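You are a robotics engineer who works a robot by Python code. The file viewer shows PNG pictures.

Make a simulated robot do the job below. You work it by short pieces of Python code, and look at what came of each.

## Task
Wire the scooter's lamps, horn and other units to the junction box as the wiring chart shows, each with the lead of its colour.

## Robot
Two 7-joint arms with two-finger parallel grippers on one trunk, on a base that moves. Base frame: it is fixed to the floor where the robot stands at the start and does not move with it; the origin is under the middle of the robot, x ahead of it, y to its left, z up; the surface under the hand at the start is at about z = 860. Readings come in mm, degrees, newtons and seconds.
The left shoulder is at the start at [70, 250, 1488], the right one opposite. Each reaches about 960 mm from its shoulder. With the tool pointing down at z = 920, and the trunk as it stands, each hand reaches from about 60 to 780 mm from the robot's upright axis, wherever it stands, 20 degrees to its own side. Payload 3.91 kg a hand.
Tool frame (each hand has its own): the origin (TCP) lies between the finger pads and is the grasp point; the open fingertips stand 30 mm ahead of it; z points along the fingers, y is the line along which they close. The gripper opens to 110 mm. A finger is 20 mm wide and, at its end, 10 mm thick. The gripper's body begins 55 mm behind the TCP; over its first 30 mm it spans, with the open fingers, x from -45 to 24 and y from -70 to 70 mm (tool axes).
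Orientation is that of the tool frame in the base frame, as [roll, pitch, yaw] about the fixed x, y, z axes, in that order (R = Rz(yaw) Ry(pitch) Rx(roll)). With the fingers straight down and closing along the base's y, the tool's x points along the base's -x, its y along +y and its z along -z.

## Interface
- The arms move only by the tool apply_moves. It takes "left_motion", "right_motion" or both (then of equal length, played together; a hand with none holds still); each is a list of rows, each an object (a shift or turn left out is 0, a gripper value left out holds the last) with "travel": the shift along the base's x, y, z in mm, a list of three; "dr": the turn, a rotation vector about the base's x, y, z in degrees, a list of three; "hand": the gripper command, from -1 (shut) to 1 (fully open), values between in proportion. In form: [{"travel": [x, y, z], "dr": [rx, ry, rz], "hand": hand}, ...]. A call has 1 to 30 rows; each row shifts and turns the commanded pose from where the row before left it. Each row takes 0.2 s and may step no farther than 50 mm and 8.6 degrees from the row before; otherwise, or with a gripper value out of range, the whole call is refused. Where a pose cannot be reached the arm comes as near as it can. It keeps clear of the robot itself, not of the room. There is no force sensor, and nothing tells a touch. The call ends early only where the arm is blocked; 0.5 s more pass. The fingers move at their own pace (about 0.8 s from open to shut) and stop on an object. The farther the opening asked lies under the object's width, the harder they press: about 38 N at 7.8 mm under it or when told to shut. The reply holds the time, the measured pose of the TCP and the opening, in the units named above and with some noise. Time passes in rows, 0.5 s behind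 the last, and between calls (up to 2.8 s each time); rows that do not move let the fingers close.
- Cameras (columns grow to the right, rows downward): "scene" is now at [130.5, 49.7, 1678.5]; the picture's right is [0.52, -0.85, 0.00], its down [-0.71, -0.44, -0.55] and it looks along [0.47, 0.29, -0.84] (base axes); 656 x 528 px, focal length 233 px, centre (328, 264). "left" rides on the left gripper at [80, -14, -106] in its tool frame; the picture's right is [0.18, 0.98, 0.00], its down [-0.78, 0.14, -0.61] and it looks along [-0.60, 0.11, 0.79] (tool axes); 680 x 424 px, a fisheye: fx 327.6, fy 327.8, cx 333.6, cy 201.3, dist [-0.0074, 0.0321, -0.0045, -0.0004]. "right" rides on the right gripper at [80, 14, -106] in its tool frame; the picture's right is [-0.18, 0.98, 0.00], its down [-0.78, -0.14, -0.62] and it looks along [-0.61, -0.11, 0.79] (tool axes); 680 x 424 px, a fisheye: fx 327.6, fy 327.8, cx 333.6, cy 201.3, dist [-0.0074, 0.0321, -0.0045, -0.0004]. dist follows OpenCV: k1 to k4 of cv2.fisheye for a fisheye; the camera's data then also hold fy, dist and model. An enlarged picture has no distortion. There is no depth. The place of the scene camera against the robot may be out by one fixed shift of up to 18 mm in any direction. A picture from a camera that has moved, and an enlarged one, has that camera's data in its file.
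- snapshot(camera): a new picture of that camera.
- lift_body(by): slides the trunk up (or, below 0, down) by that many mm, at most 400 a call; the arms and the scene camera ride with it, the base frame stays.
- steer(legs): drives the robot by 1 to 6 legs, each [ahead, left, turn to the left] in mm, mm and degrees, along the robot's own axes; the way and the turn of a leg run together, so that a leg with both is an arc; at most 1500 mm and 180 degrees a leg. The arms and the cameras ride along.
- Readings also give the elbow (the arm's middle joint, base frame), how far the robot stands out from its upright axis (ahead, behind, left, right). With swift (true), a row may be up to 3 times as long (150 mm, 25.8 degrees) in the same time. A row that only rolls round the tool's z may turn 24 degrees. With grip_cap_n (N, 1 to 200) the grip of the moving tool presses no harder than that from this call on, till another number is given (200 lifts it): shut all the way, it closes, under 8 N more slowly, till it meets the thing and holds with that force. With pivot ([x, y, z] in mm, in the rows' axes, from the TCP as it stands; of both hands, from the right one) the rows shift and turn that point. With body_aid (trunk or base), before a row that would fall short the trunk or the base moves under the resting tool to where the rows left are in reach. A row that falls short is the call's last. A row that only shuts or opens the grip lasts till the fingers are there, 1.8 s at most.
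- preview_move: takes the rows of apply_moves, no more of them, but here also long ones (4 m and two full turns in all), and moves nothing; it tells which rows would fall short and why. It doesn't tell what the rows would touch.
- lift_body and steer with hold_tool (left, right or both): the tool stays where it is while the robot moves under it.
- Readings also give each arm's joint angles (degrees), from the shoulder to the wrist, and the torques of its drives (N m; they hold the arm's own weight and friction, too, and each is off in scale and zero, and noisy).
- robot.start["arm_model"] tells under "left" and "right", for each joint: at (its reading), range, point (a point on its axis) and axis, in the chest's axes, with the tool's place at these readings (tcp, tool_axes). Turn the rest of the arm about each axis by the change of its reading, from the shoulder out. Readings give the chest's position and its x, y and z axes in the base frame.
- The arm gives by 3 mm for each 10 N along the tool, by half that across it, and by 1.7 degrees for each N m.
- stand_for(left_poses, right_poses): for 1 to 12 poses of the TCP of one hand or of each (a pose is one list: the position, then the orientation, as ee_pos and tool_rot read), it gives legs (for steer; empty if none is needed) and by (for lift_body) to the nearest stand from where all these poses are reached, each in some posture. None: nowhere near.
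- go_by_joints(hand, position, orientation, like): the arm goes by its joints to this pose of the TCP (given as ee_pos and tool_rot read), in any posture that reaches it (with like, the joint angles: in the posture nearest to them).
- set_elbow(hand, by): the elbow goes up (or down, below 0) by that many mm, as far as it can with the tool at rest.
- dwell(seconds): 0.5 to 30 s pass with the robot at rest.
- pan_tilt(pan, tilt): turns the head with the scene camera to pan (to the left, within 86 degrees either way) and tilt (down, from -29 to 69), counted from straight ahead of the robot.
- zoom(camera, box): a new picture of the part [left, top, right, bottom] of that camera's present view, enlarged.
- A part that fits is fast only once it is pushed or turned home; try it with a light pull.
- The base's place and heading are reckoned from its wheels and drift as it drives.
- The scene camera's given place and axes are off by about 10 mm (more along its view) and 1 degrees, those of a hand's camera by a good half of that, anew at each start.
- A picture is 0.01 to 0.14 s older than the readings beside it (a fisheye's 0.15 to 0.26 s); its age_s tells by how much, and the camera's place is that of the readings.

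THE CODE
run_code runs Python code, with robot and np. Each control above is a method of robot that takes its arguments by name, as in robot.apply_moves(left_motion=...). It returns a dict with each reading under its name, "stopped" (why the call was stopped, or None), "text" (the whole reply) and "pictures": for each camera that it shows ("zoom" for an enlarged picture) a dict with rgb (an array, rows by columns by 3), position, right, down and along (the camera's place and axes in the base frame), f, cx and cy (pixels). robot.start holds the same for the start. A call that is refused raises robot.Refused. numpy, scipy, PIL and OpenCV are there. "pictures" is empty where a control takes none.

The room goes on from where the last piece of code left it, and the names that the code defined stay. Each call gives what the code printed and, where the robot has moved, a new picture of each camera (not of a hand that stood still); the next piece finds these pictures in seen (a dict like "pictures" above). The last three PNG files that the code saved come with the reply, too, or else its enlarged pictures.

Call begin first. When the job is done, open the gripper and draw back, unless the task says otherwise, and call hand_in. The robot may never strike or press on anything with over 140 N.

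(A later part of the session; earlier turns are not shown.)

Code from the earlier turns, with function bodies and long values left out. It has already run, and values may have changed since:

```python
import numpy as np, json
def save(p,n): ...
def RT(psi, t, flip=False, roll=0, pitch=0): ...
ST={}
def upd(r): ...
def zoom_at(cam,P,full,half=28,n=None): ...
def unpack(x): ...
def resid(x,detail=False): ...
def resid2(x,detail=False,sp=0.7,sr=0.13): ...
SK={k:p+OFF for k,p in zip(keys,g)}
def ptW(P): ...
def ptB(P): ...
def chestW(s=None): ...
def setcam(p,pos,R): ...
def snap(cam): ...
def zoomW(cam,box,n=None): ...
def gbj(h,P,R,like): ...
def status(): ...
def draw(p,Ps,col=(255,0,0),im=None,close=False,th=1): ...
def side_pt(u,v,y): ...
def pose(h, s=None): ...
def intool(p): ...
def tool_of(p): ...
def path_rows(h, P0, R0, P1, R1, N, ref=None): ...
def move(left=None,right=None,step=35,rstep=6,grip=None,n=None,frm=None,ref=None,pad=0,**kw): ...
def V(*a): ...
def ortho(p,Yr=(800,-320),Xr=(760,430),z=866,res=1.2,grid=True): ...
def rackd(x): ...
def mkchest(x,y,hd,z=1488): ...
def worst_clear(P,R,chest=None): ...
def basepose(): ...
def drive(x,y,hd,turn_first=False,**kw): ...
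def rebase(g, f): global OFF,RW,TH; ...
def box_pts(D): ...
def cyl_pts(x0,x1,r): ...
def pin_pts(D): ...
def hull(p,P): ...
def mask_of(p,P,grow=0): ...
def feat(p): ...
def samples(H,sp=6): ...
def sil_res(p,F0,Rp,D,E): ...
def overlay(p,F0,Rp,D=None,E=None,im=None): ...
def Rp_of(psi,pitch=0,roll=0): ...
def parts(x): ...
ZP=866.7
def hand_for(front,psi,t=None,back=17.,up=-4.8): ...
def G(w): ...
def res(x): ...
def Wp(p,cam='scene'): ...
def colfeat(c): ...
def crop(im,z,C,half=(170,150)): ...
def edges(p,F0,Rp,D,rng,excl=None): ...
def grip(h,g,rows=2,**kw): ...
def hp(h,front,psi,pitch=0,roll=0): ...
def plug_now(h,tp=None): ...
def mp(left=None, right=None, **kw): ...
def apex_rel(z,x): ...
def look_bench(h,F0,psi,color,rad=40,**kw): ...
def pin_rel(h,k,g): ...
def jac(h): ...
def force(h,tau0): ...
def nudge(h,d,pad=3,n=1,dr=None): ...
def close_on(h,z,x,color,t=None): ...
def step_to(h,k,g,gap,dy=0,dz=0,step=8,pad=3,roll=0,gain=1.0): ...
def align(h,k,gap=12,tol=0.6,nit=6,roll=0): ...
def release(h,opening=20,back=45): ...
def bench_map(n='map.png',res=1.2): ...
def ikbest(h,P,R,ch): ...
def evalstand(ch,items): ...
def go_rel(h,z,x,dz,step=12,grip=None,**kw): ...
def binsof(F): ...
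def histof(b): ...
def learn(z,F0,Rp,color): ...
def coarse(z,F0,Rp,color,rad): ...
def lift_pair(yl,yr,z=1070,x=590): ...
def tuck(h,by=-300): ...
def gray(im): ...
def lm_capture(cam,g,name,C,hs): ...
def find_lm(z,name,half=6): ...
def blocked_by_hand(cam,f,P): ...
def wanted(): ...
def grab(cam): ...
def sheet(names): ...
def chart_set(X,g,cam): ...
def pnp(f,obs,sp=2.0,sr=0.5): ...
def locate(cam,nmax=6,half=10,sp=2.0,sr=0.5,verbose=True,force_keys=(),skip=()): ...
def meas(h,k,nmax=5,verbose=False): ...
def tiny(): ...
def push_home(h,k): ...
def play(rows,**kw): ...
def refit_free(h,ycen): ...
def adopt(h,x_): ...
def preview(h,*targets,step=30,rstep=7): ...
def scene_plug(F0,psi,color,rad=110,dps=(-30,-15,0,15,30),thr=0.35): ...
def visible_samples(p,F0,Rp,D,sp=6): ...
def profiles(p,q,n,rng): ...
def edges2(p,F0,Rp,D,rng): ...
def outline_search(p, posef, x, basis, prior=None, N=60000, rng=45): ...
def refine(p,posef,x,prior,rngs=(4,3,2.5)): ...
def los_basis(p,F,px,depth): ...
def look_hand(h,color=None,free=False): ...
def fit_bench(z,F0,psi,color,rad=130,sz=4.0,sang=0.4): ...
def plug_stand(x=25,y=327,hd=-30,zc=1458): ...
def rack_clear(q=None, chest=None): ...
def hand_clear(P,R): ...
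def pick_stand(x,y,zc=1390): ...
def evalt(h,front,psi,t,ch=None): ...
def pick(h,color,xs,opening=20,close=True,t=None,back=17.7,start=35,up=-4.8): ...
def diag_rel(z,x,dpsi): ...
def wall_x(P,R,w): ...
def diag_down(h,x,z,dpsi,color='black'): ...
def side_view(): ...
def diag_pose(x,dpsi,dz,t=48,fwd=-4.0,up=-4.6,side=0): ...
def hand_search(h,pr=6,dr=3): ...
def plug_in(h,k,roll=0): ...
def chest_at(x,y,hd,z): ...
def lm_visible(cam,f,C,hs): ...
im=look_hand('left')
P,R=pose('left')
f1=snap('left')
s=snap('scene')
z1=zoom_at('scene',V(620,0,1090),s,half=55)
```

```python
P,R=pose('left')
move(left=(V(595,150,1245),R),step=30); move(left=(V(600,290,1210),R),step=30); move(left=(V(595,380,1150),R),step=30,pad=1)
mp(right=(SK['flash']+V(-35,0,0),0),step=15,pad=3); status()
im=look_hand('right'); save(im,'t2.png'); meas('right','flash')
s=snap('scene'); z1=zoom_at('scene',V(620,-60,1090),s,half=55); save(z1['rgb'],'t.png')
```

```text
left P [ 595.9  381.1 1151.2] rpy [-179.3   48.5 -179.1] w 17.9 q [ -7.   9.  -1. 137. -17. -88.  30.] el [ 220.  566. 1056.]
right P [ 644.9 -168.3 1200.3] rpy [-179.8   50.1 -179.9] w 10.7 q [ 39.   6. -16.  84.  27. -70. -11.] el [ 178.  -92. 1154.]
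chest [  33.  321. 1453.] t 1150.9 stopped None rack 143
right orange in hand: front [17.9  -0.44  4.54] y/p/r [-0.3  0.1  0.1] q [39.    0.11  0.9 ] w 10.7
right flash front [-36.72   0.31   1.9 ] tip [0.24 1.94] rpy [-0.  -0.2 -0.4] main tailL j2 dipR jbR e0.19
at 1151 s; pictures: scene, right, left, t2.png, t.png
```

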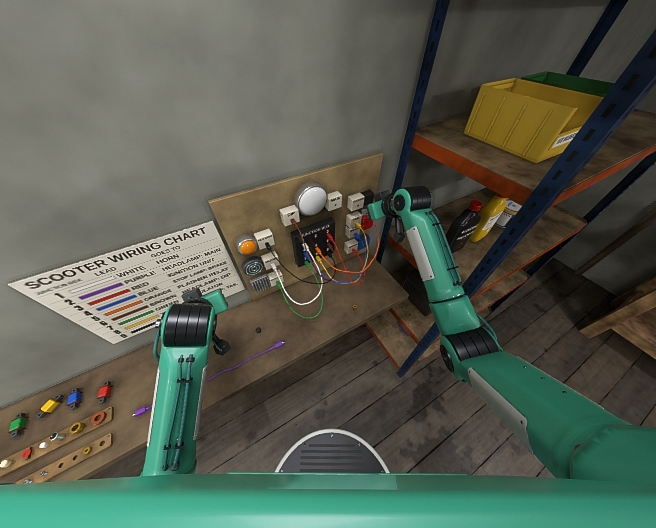

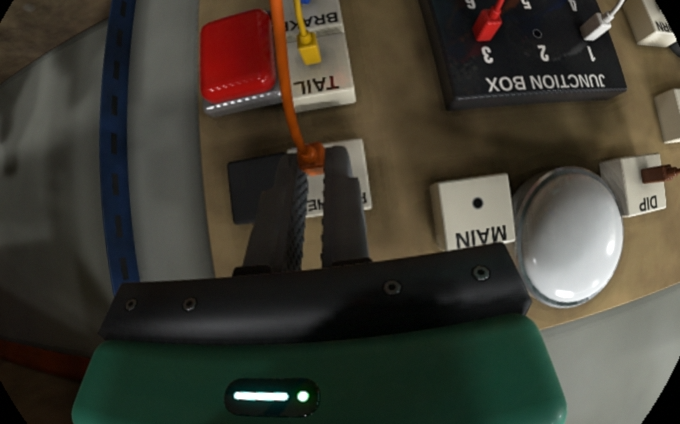

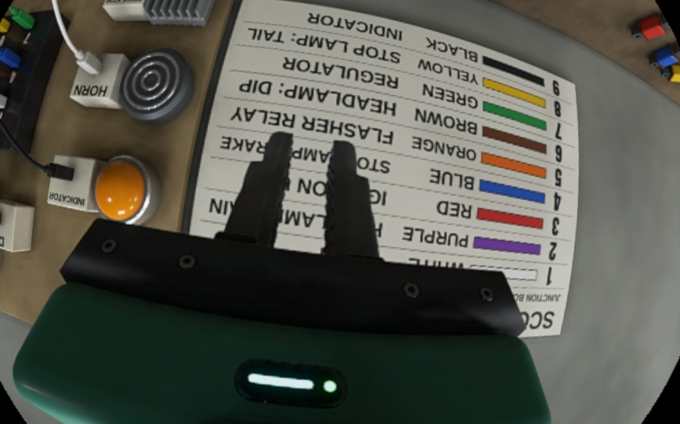

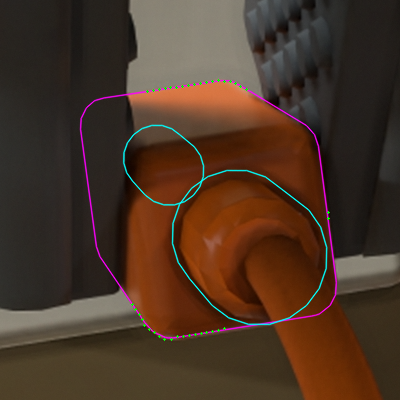

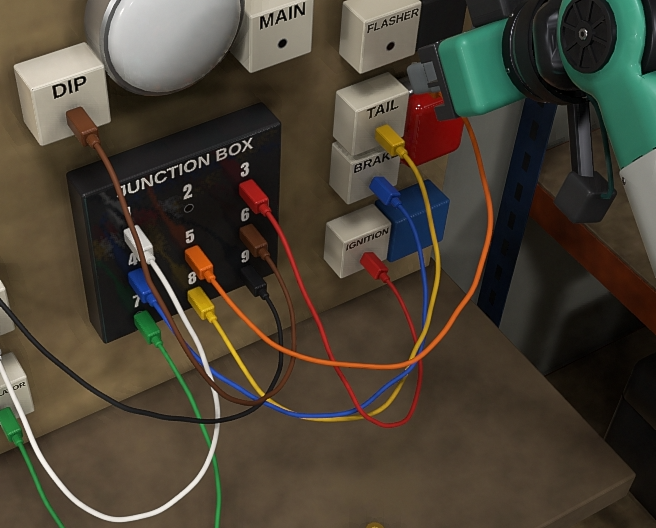

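```python
tiny(); plug_in('right','flash')
```

```text
right flash front [-36.72   0.31   1.9 ] tip [0.24 1.94] rpy [-0.  -0.2 -0.4] main tailL j2 dipR jbR e0.19
right flash front [-11.7   -0.28   0.09] tip [-0.27  0.1 ] rpy [ 0.  -0.1  0.1] main tailL j2 dipR jbR e0.22
right orange in hand: front [17.9  -0.45  4.55] y/p/r [-0.2  0.1  0.2] q [39.    0.24  1.  ] w 10.7
right flash front [-11.7  -0.3   0.1] tip [-0.28  0.11] rpy [ 0.1 -0.1  0.1] main tailL j2 dipR jbR e0.22
right flash front [-6.98 -0.04 -0.32] tip [-0.   -0.33] rpy [0.2 0.1 0.3] main tailL j2 jbR jbL e0.20
   cmd -5.5 force [ 2.8 -0.8  0.5]
right flash front [-3.68 -0.07 -0.24] tip [-0.01 -0.31] rpy [0.2 0.5 0.4] main tailL j2 jbR jbL e0.21
   cmd 0.5 force [11.4 -3.   1. ]
right flash front [0.78 0.35 0.03] tip [ 0.37 -0.19] rpy [0.1 1.4 0.1] main tailL d2 d3 jbL e0.07
   cmd 4.5 force [11.4 -2.8 -0.6]
right flash front [0.81 0.35 0.05] tip [ 0.38 -0.19] rpy [0.1 1.6 0.2] main tailL d2 d3 jbL e0.08
   cmd 7.0 force [15.  -3.8 -0.2]
right flash front [0.73 0.38 0.02] tip [ 0.38 -0.1 ] rpy [-0.1  0.8 -0. ] main tailL d2 d3 jbL e0.07
   pull test: moved -0.08 force [-5.6  0.9  0.8]
right orange in hand: front [17.98 -0.41  4.52] y/p/r [-0.1  0.2  0.1] q [40.    0.35  0.98] w 10.7
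left P [ 595.6  380.8 1150.6] rpy [-179.3   48.5 -179.2] w 17.9 q [ -7.   9.  -1. 137. -17. -88.  30.] el [ 219.  572. 1056.]
right P [ 680.8 -169.5 1198.2] rpy [-179.8   50.2 -179.5] w 10.7 q [ 44.   4. -18.  75.  27. -66. -12.] el [ 205.  -88. 1176.]
chest [  32.  321. 1452.] t 1158.6 stopped None rack 143
at 1159 s; pictures: scene, right, t.png
```

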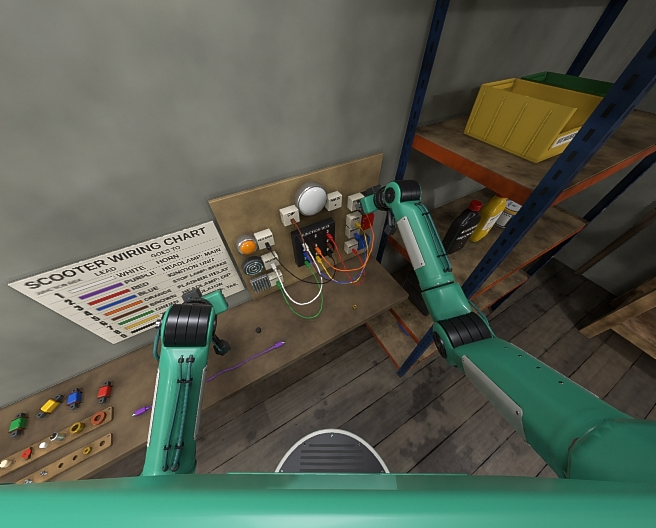

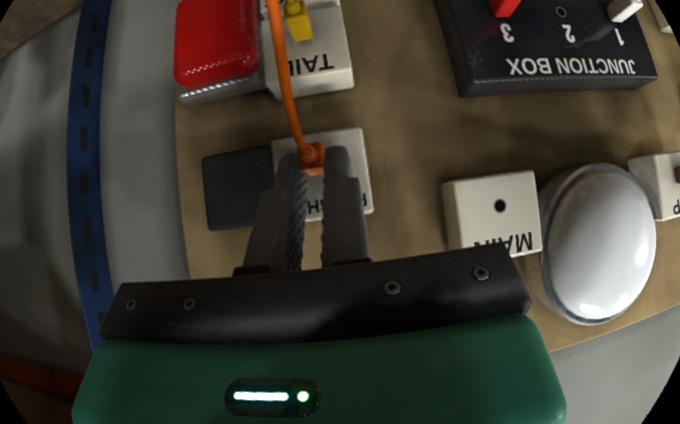

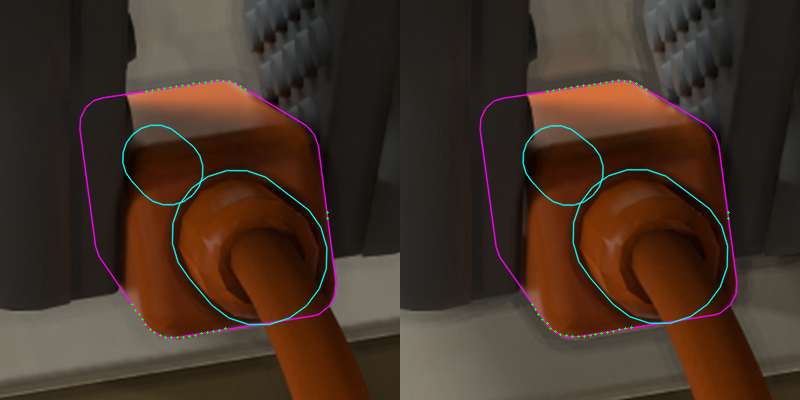

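```python
release('right',20,50)
P,R=pose('right'); move(right=(V(560,-150,1260),R),step=25); move(right=(V(545,100,1270),R),step=30,pad=1); status()
p,h0=basepose(); drive(p[0],p[1],-12,hold_tool='both'); 
P,R=pose('left'); move(left=(V(570,560,1180),R),step=35)
drive(p[0],p[1],0,hold_tool='both')
pick_stand(-5,520); status()
g,f,obs=locate('right',half=16,sp=10,sr=1.5); rebase(g,f)
P,R=pose('left'); move(left=(V(530,870,1200),RT(20,48)),step=35,pad=3)
bench_map('t.png')
```

```text
left P [ 596.8  381.4 1150.7] rpy [-179.3   48.4 -179.1] w 17.9 q [ -6.   9.  -1. 136. -17. -88.  30.] el [ 223.  568. 1058.]
right P [ 544.    99.8 1269.3] rpy [-179.8   50.  -179.5] w 19.8 q [ 29.  -7. -37. 116.   3. -94.  12.] el [ 169.   21. 1111.]
chest [  32.  321. 1452.] t 1165.1 stopped None rack 305
base (array([ 26.94, 322.1 ]), np.float64(-11.733124417233403)) None
base (array([ 28.46, 325.62]), np.float64(0.06687558276659722)) None
base (array([ -3.37, 518.36]), np.float64(-0.13312441723340385)) None
left P [ 537.7  750.4 1177.8] rpy [-179.5   48.  -179. ] w 17.9 q [ 14.  10.  -9. 133.   3. -98.  14.] el [ 184.  834. 1014.]
right P [ 509.7  294.2 1269.8] rpy [-180.    50.2 -179.4] w 19.8 q [  27.   10.  -10.  140.    6. -115.   16.] el [ 259.  204. 1047.]
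chest [  -1.  520. 1390.] t 1177.4 stopped None rack 473
right pnp ['indL', 'dipR', 'j2', 'main', 'hornL', 'c6'] d [-0.4   2.67  0.08  0.06 -0.13 -0.25] res [0.02 0.07 0.02 0.   0.08 0.27] failed []
rebase: yaw -0.25 shift [-0.4   2.67  0.08]
at 1179 s; pictures: scene, right, left, t.png
```

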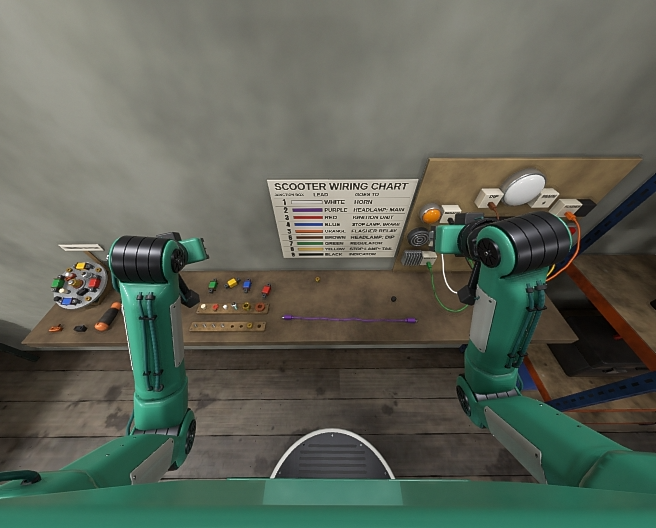

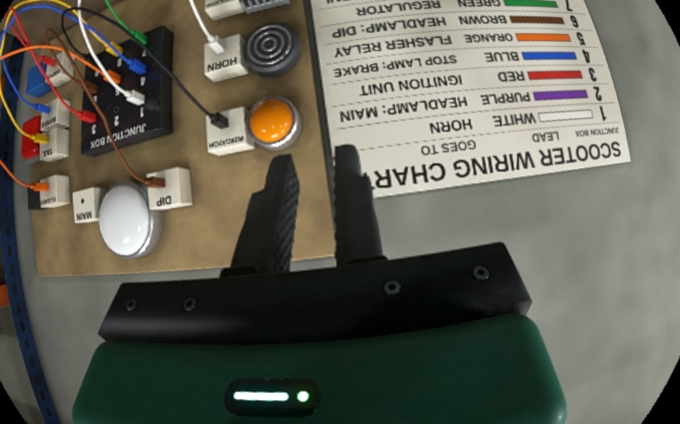

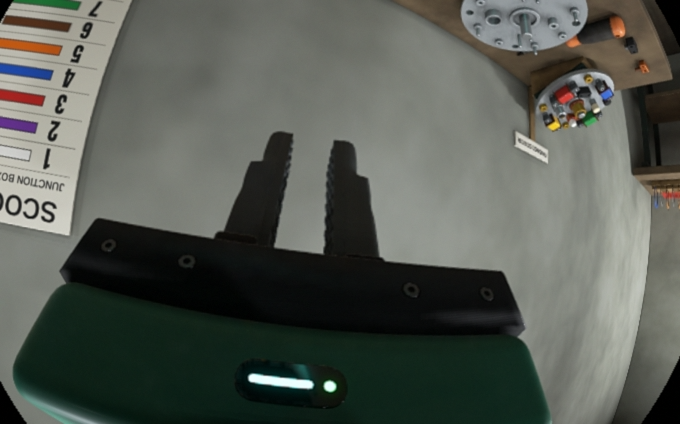

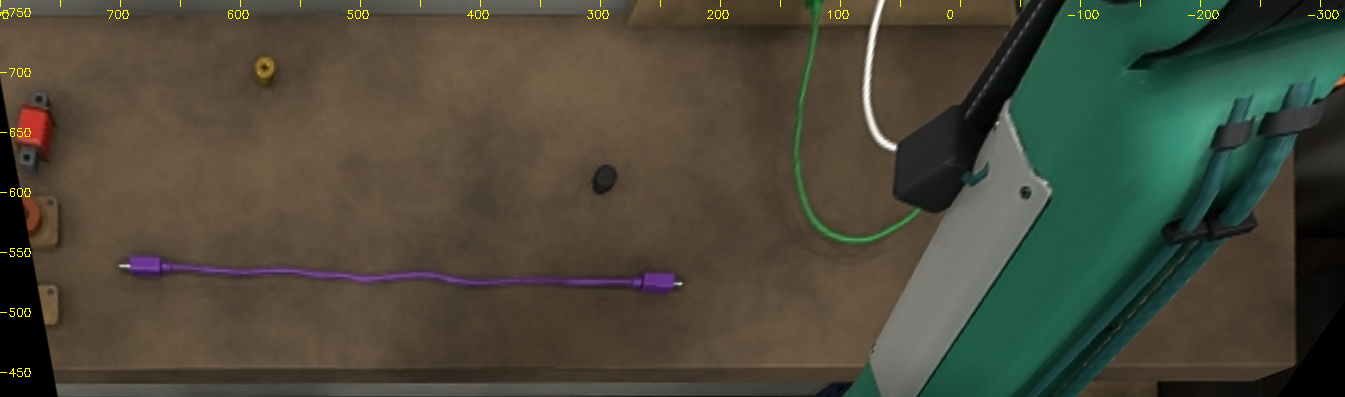

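```python
xr,imr=scene_plug(V(529,238,ZP),-90,'purple',thr=0.3); tiny()
T0=hand_for(V(540,290,ZP+300),-20,50); T1=hand_for(V(535,275,ZP+170),-55,50); T2=hand_for(V(xr[0],xr[1]+12,ZP+75),-90,50); T3=hand_for(V(xr[0],xr[1],ZP),-90,50)
print(preview('right',T0,T1,T2,T3)[:400])
move(right=T0,step=35); move(right=T1,step=35); move(right=T2,step=25,pad=1); status()
xr[1]+=3
pick('right','purple',xr,opening=20,t=50,up=-4.5,back=18.3); status()
```

```text
scene purple [528.8 240.3 866.7 -90. ] score 0.90
every row is in reach
left P [ 531.7  868.9 1200.3] rpy [-179.7   48.  -160. ] w 17.9 q [  16.   14.    3.  134.   -1. -104.   18.] el [ 195.  871. 1024.]
right P [527.4 285.7 963.7] rpy [-179.7   50.1   90.3] w 19.8 q [  13.   -9.  -14.   90.  -58. -110.   87.] el [ 171.  337. 1011.]
chest [   1.  524. 1391.] t 1183.4 stopped None rack 578
right purple plug [528.9 245.9 868.6 -92.    0.2   0. ] q [121.     0.22   0.98] apex [-17.2   1.3  29.8] dyaw 2.1
right purple plug [528.4 244.7 866.5 -91.9   0.2  -0.1] q [114.     0.19   0.91] apex [-18.7   0.6  11. ] dyaw -0.0
right purple plug [528.7 243.9 866.6 -92.   -0.   -0.1] q [112.     0.19   0.95] apex [-18.8   0.6  -0.9] dyaw 0.0
right purple plug [527.7 245.8 867.  -92.1  -0.2  -0.2] q [111.     0.21   0.99] apex [-18.2   0.9  -4.9] dyaw 0.1
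right purple in hand: front [17.83 -0.46  5.39] y/p/r [-0.1  0.6  0. ] q [36.    0.32  0.97] w 10.8
left P [ 531.3  869.1 1200.3] rpy [-179.7   48.  -160. ] w 17.9 q [  16.   14.    3.  134.   -1. -104.   18.] el [ 195.  871. 1024.]
right P [528.1 278.6 889.2] rpy [-179.9   50.3   88.2] w 10.8 q [  13.   -9.  -11.   79.  -56. -103.   97.] el [ 170.  336. 1009.]
chest [  -0.  526. 1391.] t 1189.7 stopped None rack 580
at 1190 s; pictures: scene, right, t.png
```

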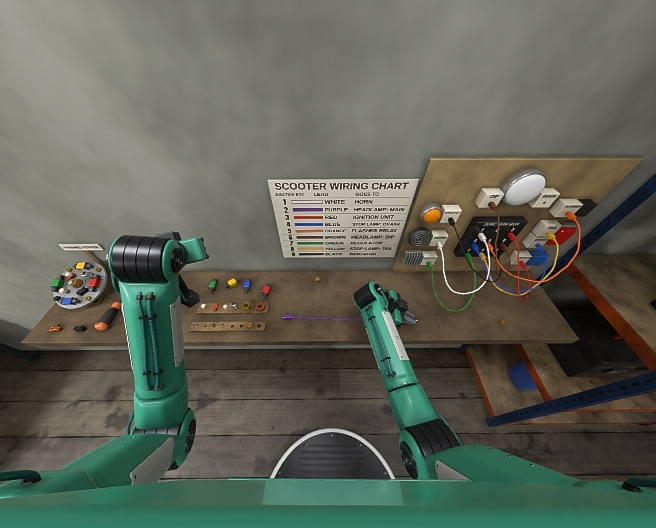

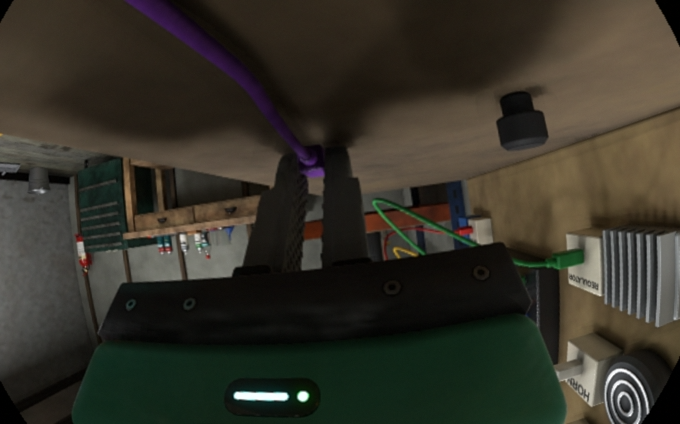

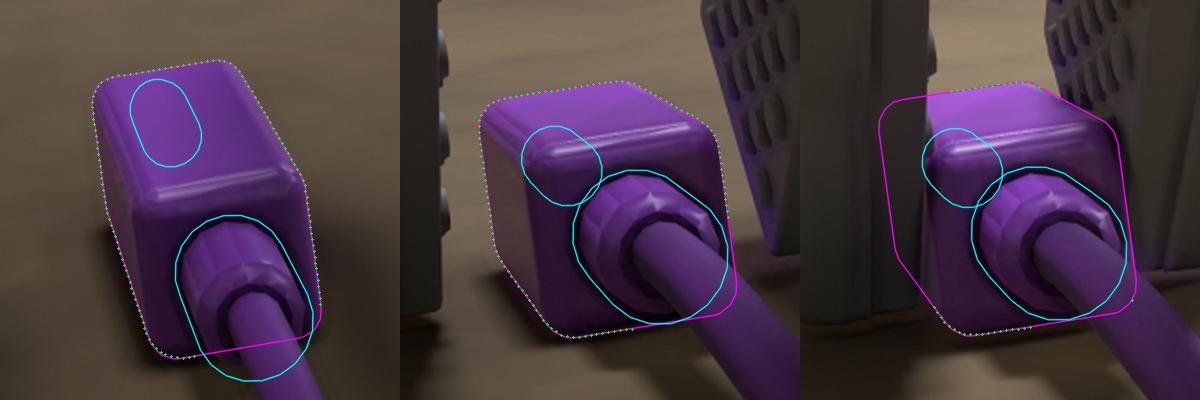

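```python
F,a=plug_now('right'); print(F,a)
mp(right=(F+V(0,3,38),-90),step=12)
mp(right=(F+V(25,24,66),-50),step=12,pad=2)
drive(-5,410,0,hold_tool='both'); upd(robot.dwell(seconds=0.5)); status()
xl,iml=scene_plug(V(541,690,ZP),90,'purple',thr=0.3); tiny()
T1=hand_for(V(540,740,ZP+170),50); T2=hand_for(V(xl[0],xl[1]+10,ZP+75),xl[3]); T3=hand_for(V(xl[0],xl[1],ZP),xl[3])
pv=preview('left',T1,T2,T3); print(pv[:400]); assert 'every row' in pv
move(left=T1,step=35); move(left=T2,step=25,pad=1); status()
pick('left','purple',xl,opening=20,up=-4.5,back=18.2); status()
```

```text
[526.49 244.15 867.87] [ -0.06   0.27 -91.98]
base (array([ -4.54, 413.91]), np.float64(-0.3791678525213964)) None
left P [ 530.2  872.6 1199.9] rpy [-179.7   48.  -159.9] w 17.9 q [ 14.  21.  19. 128.  12. -98.  11.] el [ 172.  808. 1035.]
right P [529.1 299.3 956.6] rpy [179.9  50.4 130. ] w 10.8 q [  6.  -7. -31.  96. -52. -92.  72.] el [ 127.  224. 1001.]
chest [  -1.  416. 1390.] t 1196.7 stopped None rack 477
scene purple [542.3 691.4 866.7  90. ] score 0.90
every row is in reach
left P [544.1 668.6 963.7] rpy [179.9  48.2 -90.1] w 17.9 q [  14.   -9.   -9.   90.  -57. -107.   85.] el [ 182.  597. 1013.]
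right P [529.5 298.7 956.3] rpy [179.9  50.4 129.9] w 10.8 q [  6.  -7. -31.  96. -52. -92.  72.] el [ 124.  220. 1001.]
chest [  -0.  415. 1391.] t 1200.3 stopped None rack 476
left purple plug [543.  692.4 866.9  88.4   0.1   0.1] q [127.     0.25   0.96] apex [-18.4   1.6  31.2] dyaw 1.5
left purple plug [543.2 692.7 867.   88.3   0.1   0.1] q [125.     0.33   0.94] apex [-18.1  -0.2  10.1] dyaw -0.0
left purple plug [543.4 692.3 868.2  88.   -0.1  -0. ] q [125.     0.25   0.94] apex [-18.6  -0.1  -0.8] dyaw 0.2
left purple plug [543.3 691.5 868.3  88.    0.1  -0.2] q [125.     0.22   0.94] apex [-17.3   0.   -3.8] dyaw 0.3
left purple in hand: front [16.73  0.08  4.24] y/p/r [-0.1 -0.2 -0.2] q [79.    0.46  0.84] w 10.5
left P [542.1 657.5 890.9] rpy [-179.8   47.4  -91.6] w 10.5 q [  13.   -9.   -9.   81.  -54. -100.   93.] el [ 171.  598. 1008.]
right P [529.7 297.7 956.3] rpy [180.   50.4 129.8] w 10.8 q [  6.  -7. -31.  96. -52. -92.  72.] el [123. 224. 998.]
chest [  -1.  415. 1389.] t 1206.1 stopped None rack 476
at 1206 s; pictures: scene, right, left, t.png
```

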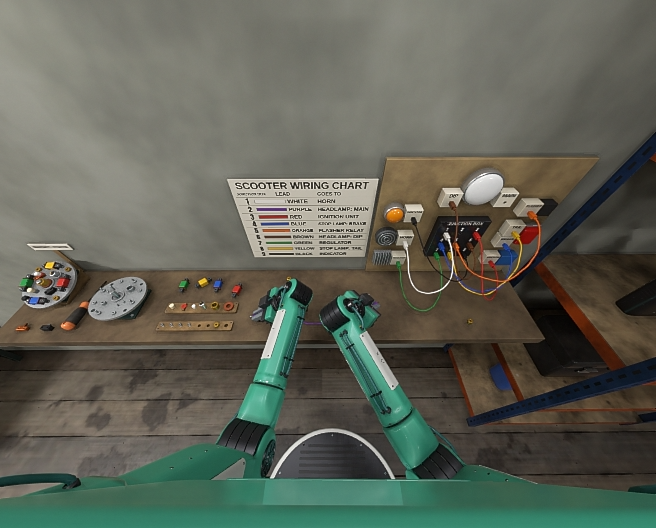

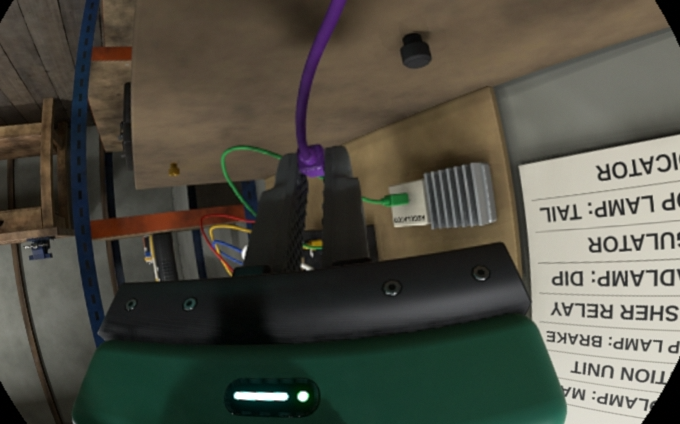

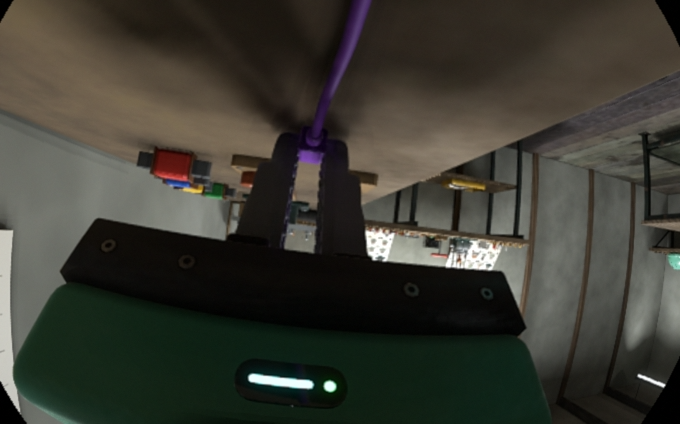

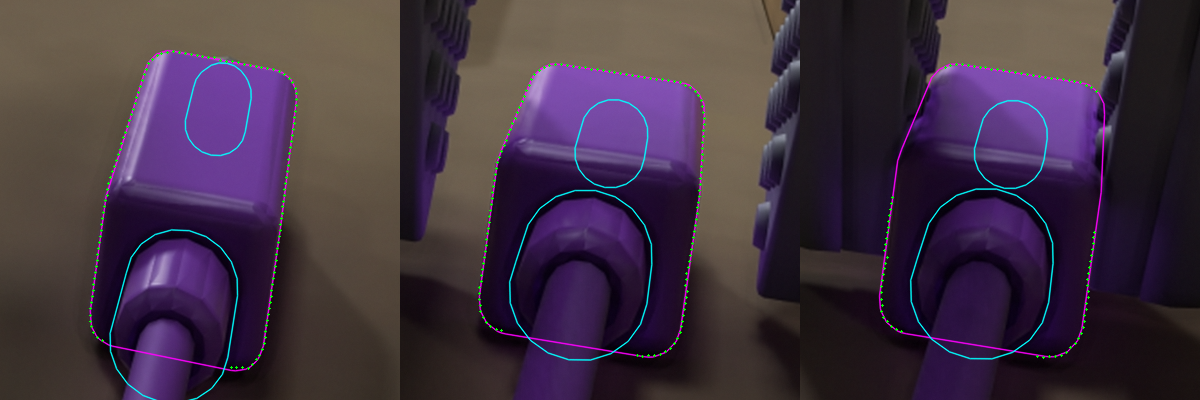

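```python
lift_pair(565,325,z=1130,x=595); status()
im1=look_hand('left'); im2=look_hand('right')
upd(robot.lift_body(by=62.0))
mp(left=((600,470,1240),0),right=((600,240,1240),0),step=30)
mp(left=((605,270,1240),0),right=((605,45,1240),0),step=30,pad=1); status()
plug_stand(30,325,-30,1452); status()
g,f,obs=locate('right',half=16,sp=10,sr=1.5); rebase(g,f); save(np.hstack([im1,im2]),'t.png')
```

```text
left P [ 562.1  562.5 1151.2] rpy [179.9  47.9 179.6] w 10.5 q [ 17.   6. -21. 126.  -6. -95.  21.] el [ 201.  698. 1018.]
right P [ 560.5  324.4 1150.4] rpy [-180.    50.4 -179.6] w 10.8 q [ 18.   2. -30. 123. -13. -93.  26.] el [ 204.  159. 1016.]
chest [  -2.  415. 1391.] t 1211.7 stopped None rack 433
left purple in hand: front [16.54  0.07  4.23] y/p/r [ 0.1 -0.  -0.3] q [80.    0.12  0.95] w 10.5
right purple in hand: front [17.7  -0.5   5.29] y/p/r [-0.2  0.6  0.2] q [37.    0.09  0.95] w 10.8
left P [ 571.6  271.4 1265.7] rpy [179.5  47.7 179.6] w 10.5 q [  41.  -14.  -52.   98.  -15. -104.   48.] el [ 326.  552. 1169.]
right P [ 570.8   45.9 1260.5] rpy [-179.7   50.8 -179.7] w 10.8 q [ 16.  23.   7. 126.  23. -91.   7.] el [ 181.    9. 1104.]
chest [  -1.  413. 1452.] t 1216.6 stopped None rack 288
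base (array([ 31.22, 324.87]), np.float64(-0.5791678525213957)) None
base (array([ 27.58, 328.24]), np.float64(-30.579167852521397)) None
left P [ 570.   265.7 1263.7] rpy [179.   48.  178.2] w 10.5 q [  18.    4.  -21.  136.  -30. -116.   29.] el [ 348.  452. 1076.]
right P [ 566.7   40.5 1260.5] rpy [180.   50.2 179.2] w 10.8 q [ 31.  -2. -32. 112.  10. -88.  10.] el [ 164.  -14. 1118.]
chest [  32.  325. 1451.] t 1224.3 stopped None rack 275
right pnp ['dipR', 'main', 'j2', 'indL', 'tailL', 'flashL'] d [ 3.06 -0.58 -0.33 -0.01  0.06  0.55] res [0.04 0.03 0.02 0.08 0.15 0.04] failed []
rebase: yaw 0.55 shift [ 3.06 -0.58 -0.33]
at 1224 s; pictures: scene, right, left, t.png
```

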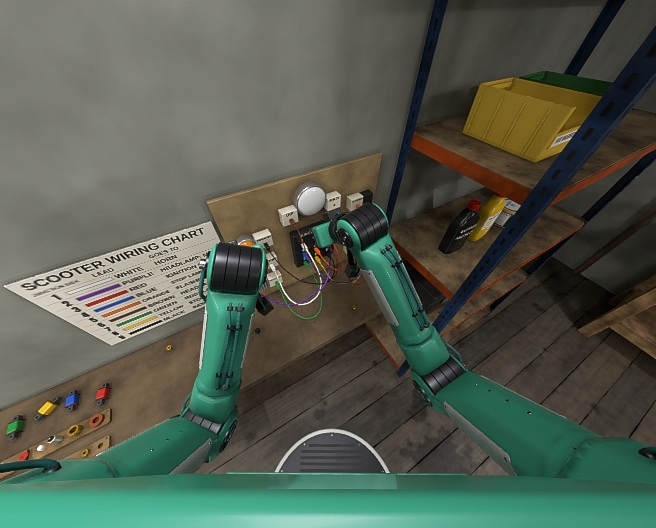

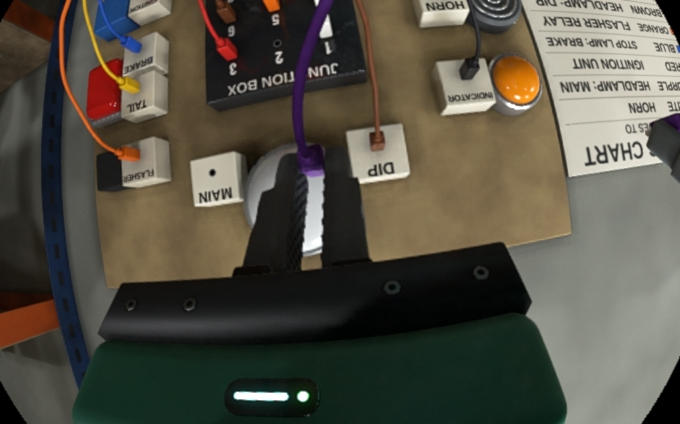

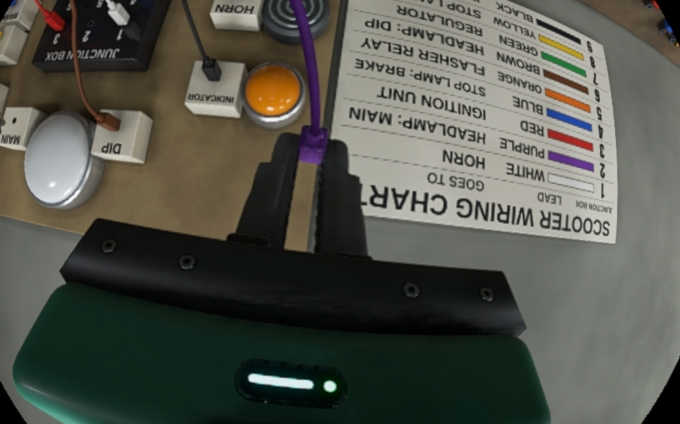

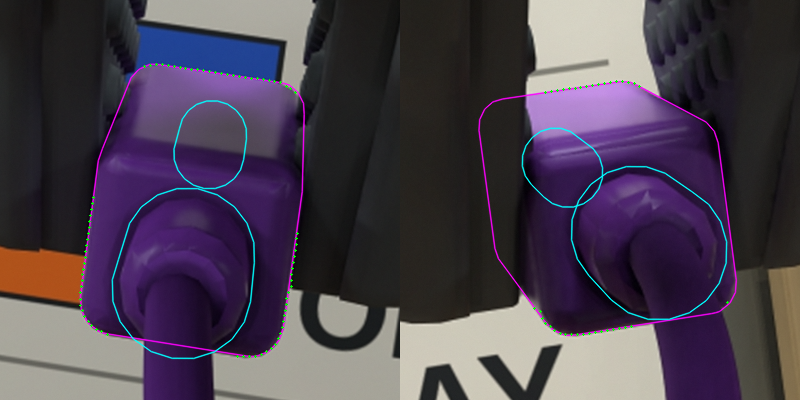

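```python
tiny()
mp(left=((610,110,1230),0),right=((605,-100,1235),0),step=25)
mp(left=((630,-5,1215),0),right=((605,-195,1230),0),step=22)
mp(left=((672,-12,1130),0),right=((610,-190,1220),0),step=15)
mp(left=(SK['j2']+V(-30,0,0),0),step=10,pad=3); status()
im=look_hand('left'); save(im,'t2.png'); meas('left','j2')
s=snap('scene'); z1=zoom_at('scene',V(620,0,1110),s,half=55); save(z1['rgb'],'t.png')
```

```text
left P [ 653.7   -1.1 1115.6] rpy [179.7  47.8 179.8] w 10.5 q [ 33.  -9. -34.  79. -31. -89.  60.] el [ 378.  328. 1130.]
right P [ 576.4 -189.5 1243. ] rpy [-179.4   50.8 -179.6] w 10.8 q [ 36.  13. -14.  98.  32. -78.  -8.] el [ 136. -121. 1148.]
chest [  33.  319. 1450.] t 1233.4 stopped None rack 120
left purple in hand: front [16.62  0.05  4.27] y/p/r [ 0.1 -1.1 -0.2] q [80.    0.29  1.  ] w 10.5
left j2 front [-29.97  -0.73  -0.12] tip [-0.75  0.06] rpy [ 0.1 -1.1 -0.1] d3 d7 brakeR hornR d1 e0.06
at 1233 s; pictures: scene, right, left, t2.png, t.png
```

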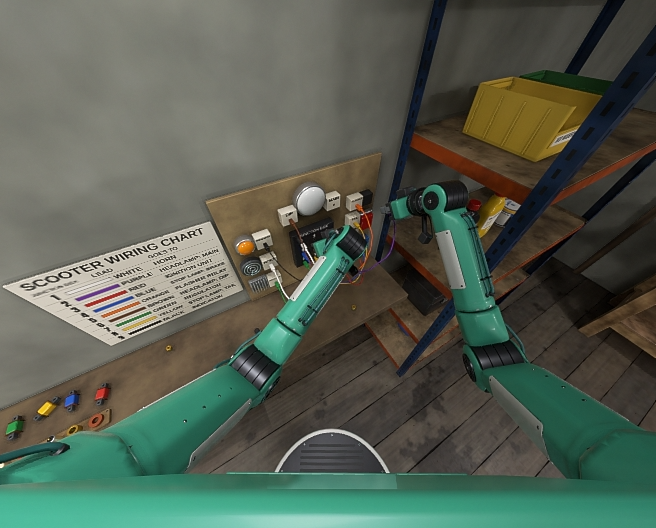

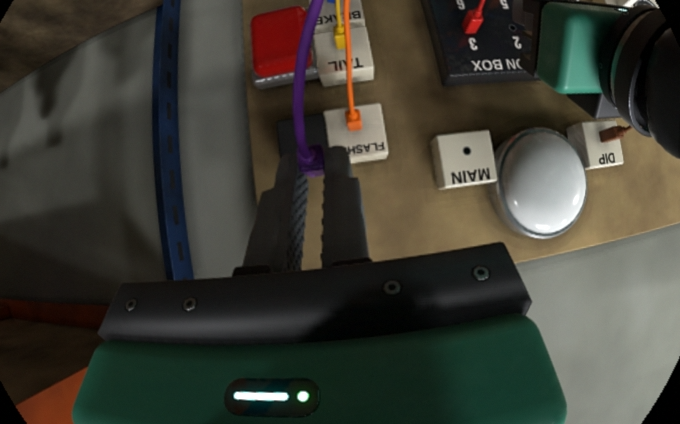

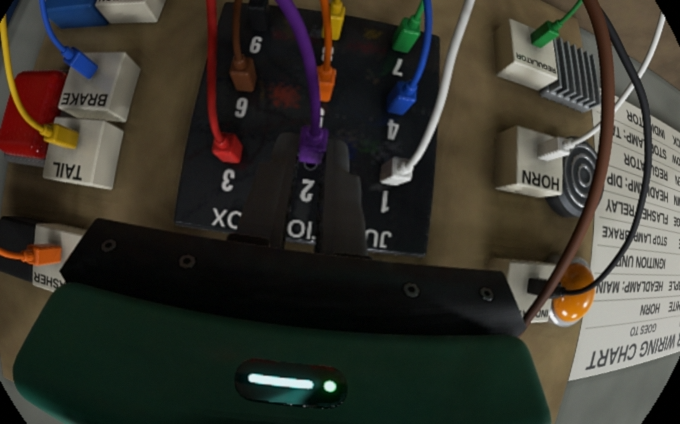

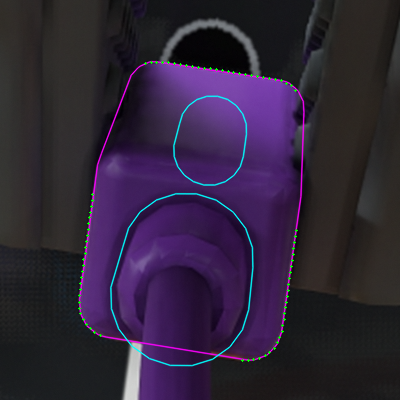

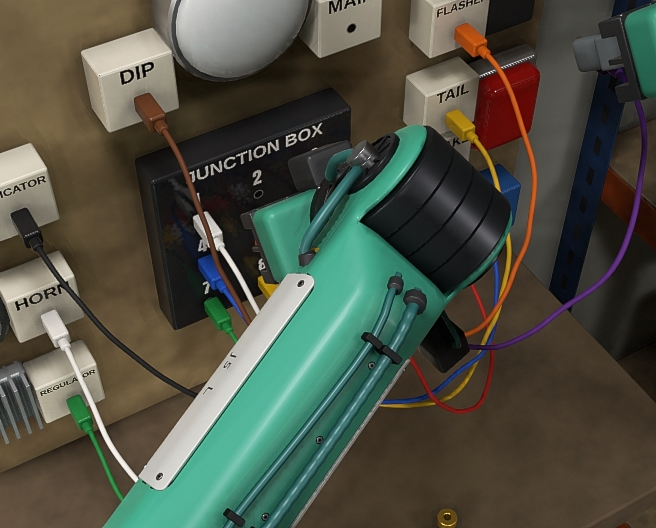

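```python
tiny(); plug_in('left','j2')
```

```text
left j2 front [-29.97  -0.73  -0.12] tip [-0.75  0.06] rpy [ 0.1 -1.1 -0.1] d3 d7 brakeR hornR d1 e0.06
left j2 front [-12.9   -0.71   0.43] tip [-0.73  0.47] rpy [ 0.1 -0.3 -0.2] d3 d7 hornR brakeR d1 e0.06
left j2 front [-11.58   0.     0.15] tip [-0.02  0.12] rpy [ 0.4  0.2 -0.1] d3 d7 hornR brakeR d1 e0.07
left purple in hand: front [16.39  0.04  4.33] y/p/r [ 0.1 -1.1  0.4] q [80.    0.23  0.99] w 10.5
left j2 front [-11.81  -0.01   0.21] tip [-0.03  0.18] rpy [ 1.   0.2 -0.1] d3 d7 hornR brakeR d1 e0.07
left j2 front [-7.08  0.37 -0.02] tip [ 0.38 -0.08] rpy [0.7 0.4 0. ] d3 d7 hornR brakeR d1 e0.07
   cmd -5.5 force [ 4.4 -1.7 -1. ]
left j2 front [-4.17  0.32  0.05] tip [ 0.36 -0.08] rpy [0.9 0.8 0.2] d3 d7 hornR brakeR d1 e0.08
   cmd 0.5 force [10.8 -4.  -0.1]
left j2 front [-0.14  0.36 -0.02] tip [ 0.37 -0.11] rpy [0.8 0.6 0.1] d3 d7 hornR brakeR d1 e0.08
   cmd 4.5 force [10.9 -3.1 -1.6]
left j2 front [-0.07  0.34 -0.  ] tip [ 0.36 -0.12] rpy [0.9 0.8 0.1] d3 d7 indL brakeR d1 e0.08
   cmd 7.0 force [16.  -4.3 -1.4]
left j2 front [-0.16  0.37 -0.06] tip [ 0.39 -0.08] rpy [0.7 0.1 0.1] d3 d7 hornR brakeR d1 e0.07
   pull test: moved -0.09 force [-4.5 -0.4 -1. ]
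left purple in hand: front [16.53  0.05  4.32] y/p/r [ 0.1 -1.2 -0.2] q [80.    0.17  0.99] w 10.5
left P [ 683.4   -0.2 1117.6] rpy [179.6  46.7 179.9] w 10.5 q [ 36.  -8. -32.  76. -28. -87.  59.] el [ 393.  325. 1141.]
right P [ 575.5 -189.7 1243. ] rpy [-179.9   50.4  180. ] w 10.8 q [ 36.  13. -14.  97.  32. -78.  -8.] el [ 136. -126. 1147.]
chest [  34.  319. 1450.] t 1241.8 stopped None rack 120
at 1242 s; pictures: scene, left, t.png
```

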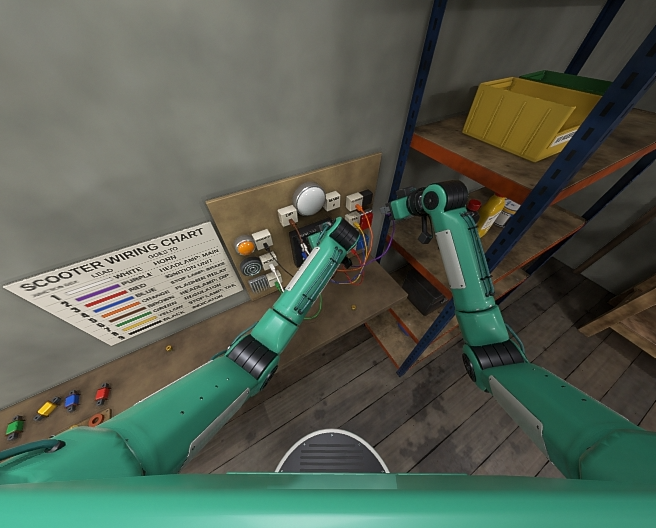

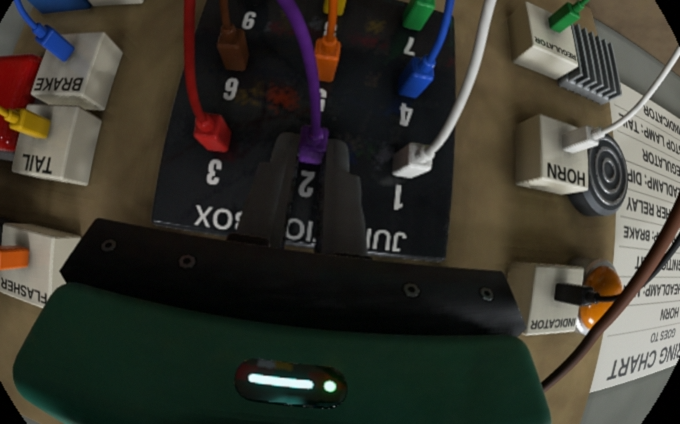

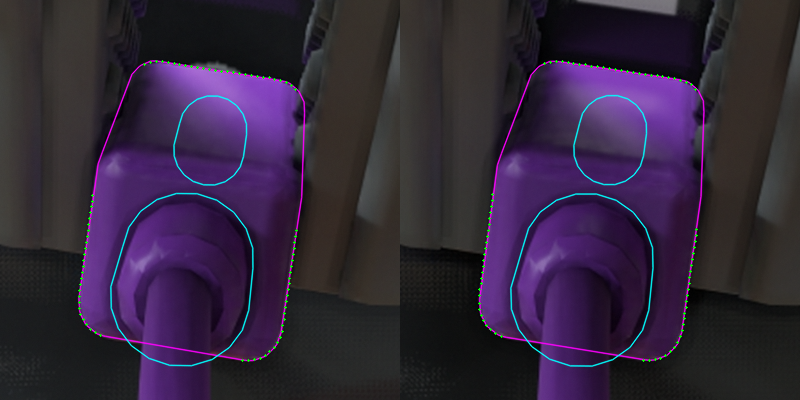

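```python
release('left',18,45)
P,R=pose('left'); move(left=(V(630,-10,1180),R),step=12); move(left=(V(597,-8,1240),R),step=18,pad=1)
move(left=(V(595,150,1245),R),step=30); move(left=(V(600,290,1210),R),step=30); move(left=(V(595,380,1150),R),step=30,pad=1)
mp(right=((635,-90,1222),0),step=18)
mp(right=(SK['main']+V(-35,0,0),0),step=15,pad=3); status()
im=look_hand('right'); save(im,'t2.png'); meas('right','main')
s=snap('scene'); z1=zoom_at('scene',V(620,-30,1120),s,half=55); save(z1['rgb'],'t.png')
```

```text
left P [ 593.7  380.7 1151.8] rpy [179.7  46.6 179.8] w 17.8 q [ -6.   6.   0. 137. -17. -90.  26.] el [ 217.  547. 1053.]
right P [ 645.8  -77.9 1232.8] rpy [179.9  51.  179.9] w 10.8 q [ 39.   2. -24.  92.  20. -75.  -0.] el [ 188.  -64. 1154.]
chest [  32.  322. 1450.] t 1255.2 stopped None rack 216
right purple in hand: front [17.82 -0.46  5.23] y/p/r [-0.2  0.7  0.1] q [37.    0.12  0.97] w 10.8
right main front [-33.59  -2.    -0.22] tip [-2.05 -0.19] rpy [ 0.1 -0.2 -0.3] jbR flashL dipR indL jbL e0.06
at 1255 s; pictures: scene, right, left, t2.png, t.png
```

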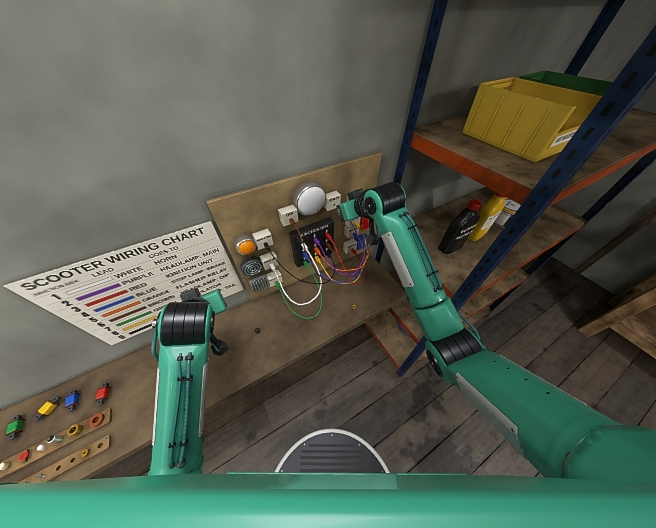

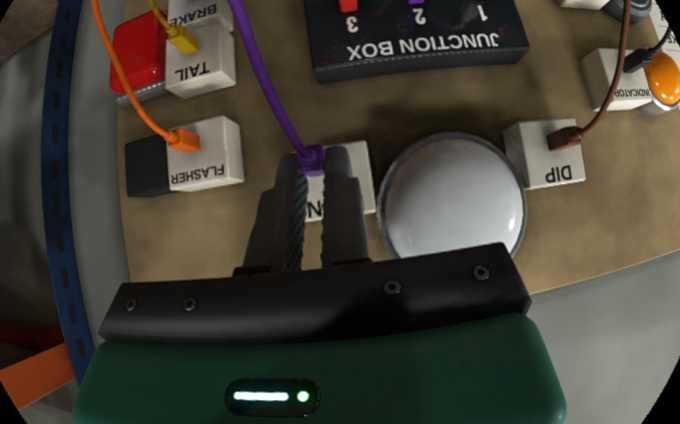

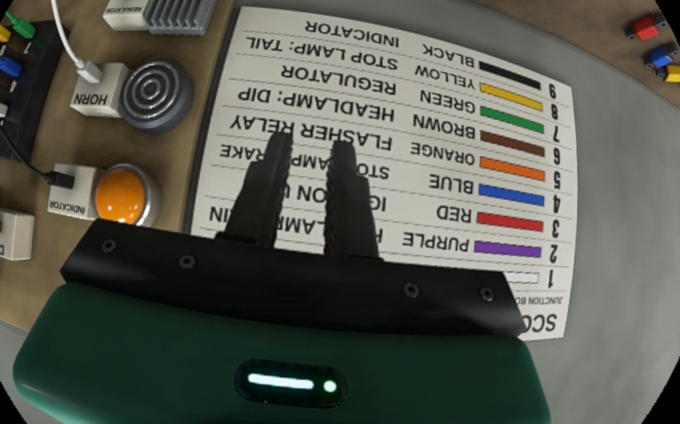

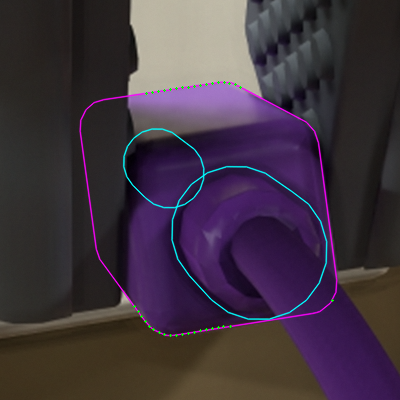

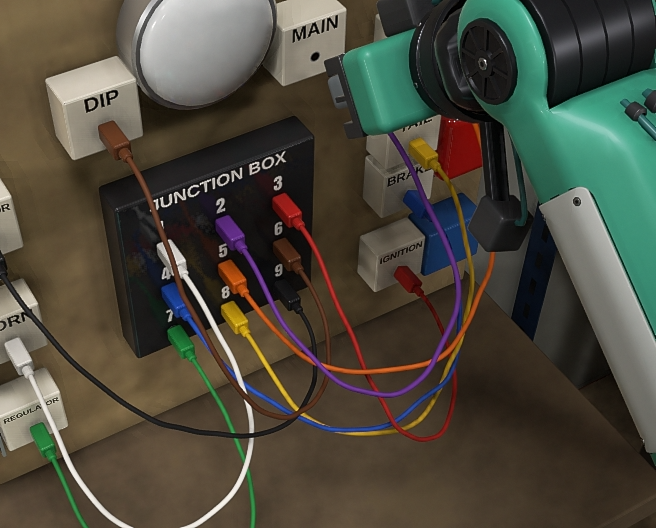

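```python
tiny(); plug_in('right','main')
```

```text
right main front [-33.59  -2.    -0.22] tip [-2.05 -0.19] rpy [ 0.1 -0.2 -0.3] jbR flashL dipR indL jbL e0.06
right main front [-12.26   0.87   0.35] tip [0.9  0.36] rpy [ 0.1 -0.1  0.2] jbR flashL dipR indL jbL e0.07
right main front [-12.11  -0.4   -0.07] tip [-0.38 -0.11] rpy [-0.3  0.2  0.2] jbR flashL dipR indL jbL e0.05
right purple in hand: front [17.75 -0.46  5.26] y/p/r [-0.   0.5 -0. ] q [36.    0.23  1.  ] w 10.8
right main front [-12.18  -0.41  -0.05] tip [-0.35 -0.05] rpy [-0.4  0.   0.4] jbR flashL dipR indL jbL e0.05
right main front [-6.51 -0.1  -0.07] tip [-0.05 -0.1 ] rpy [-0.4  0.2  0.4] jbR flashL dipR indL jbL e0.05
   cmd -5.5 force [ 4.7 -0.4 -0.4]
right main front [-3.47 -0.13 -0.06] tip [-0.05 -0.13] rpy [-0.3  0.5  0.5] jbR flashL dipR indL jbL e0.05
   cmd 0.5 force [10.7 -1.8 -0.1]
right main front [ 0.86 -0.04 -0.07] tip [ 0.01 -0.15] rpy [-0.3  0.5  0.4] jbR flashL dipR tailL flashR e0.17
   cmd 4.5 force [ 9.  -1.1  0.8]
right main front [ 0.86 -0.06 -0.05] tip [ 0.   -0.16] rpy [-0.2  0.7  0.4] jbR flashL dipR tailL flashR e0.16
   cmd 7.0 force [15.9 -2.3  0.6]
right main front [ 0.77 -0.01 -0.1 ] tip [ 0.02 -0.09] rpy [-0.3 -0.1  0.2] jbR flashL dipR tailL flashR e0.15
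   pull test: moved -0.10 force [-6.5  0.6 -2.7]
right purple in hand: front [17.71 -0.49  5.25] y/p/r [-0.   0.7  0.2] q [37.    0.21  0.89] w 10.8
left P [ 593.7  381.8 1149.5] rpy [179.6  46.5 179.9] w 17.8 q [ -6.   6.   0. 137. -17. -90.  26.] el [ 216.  550. 1053.]
right P [ 680.6  -75.4 1232.3] rpy [-179.8   50.3 -179.4] w 10.8 q [ 43.  -0. -24.  84.  20. -72.  -1.] el [ 212.  -63. 1172.]
chest [  33.  322. 1451.] t 1264.0 stopped None rack 215
at 1264 s; pictures: scene, right, t.png
```

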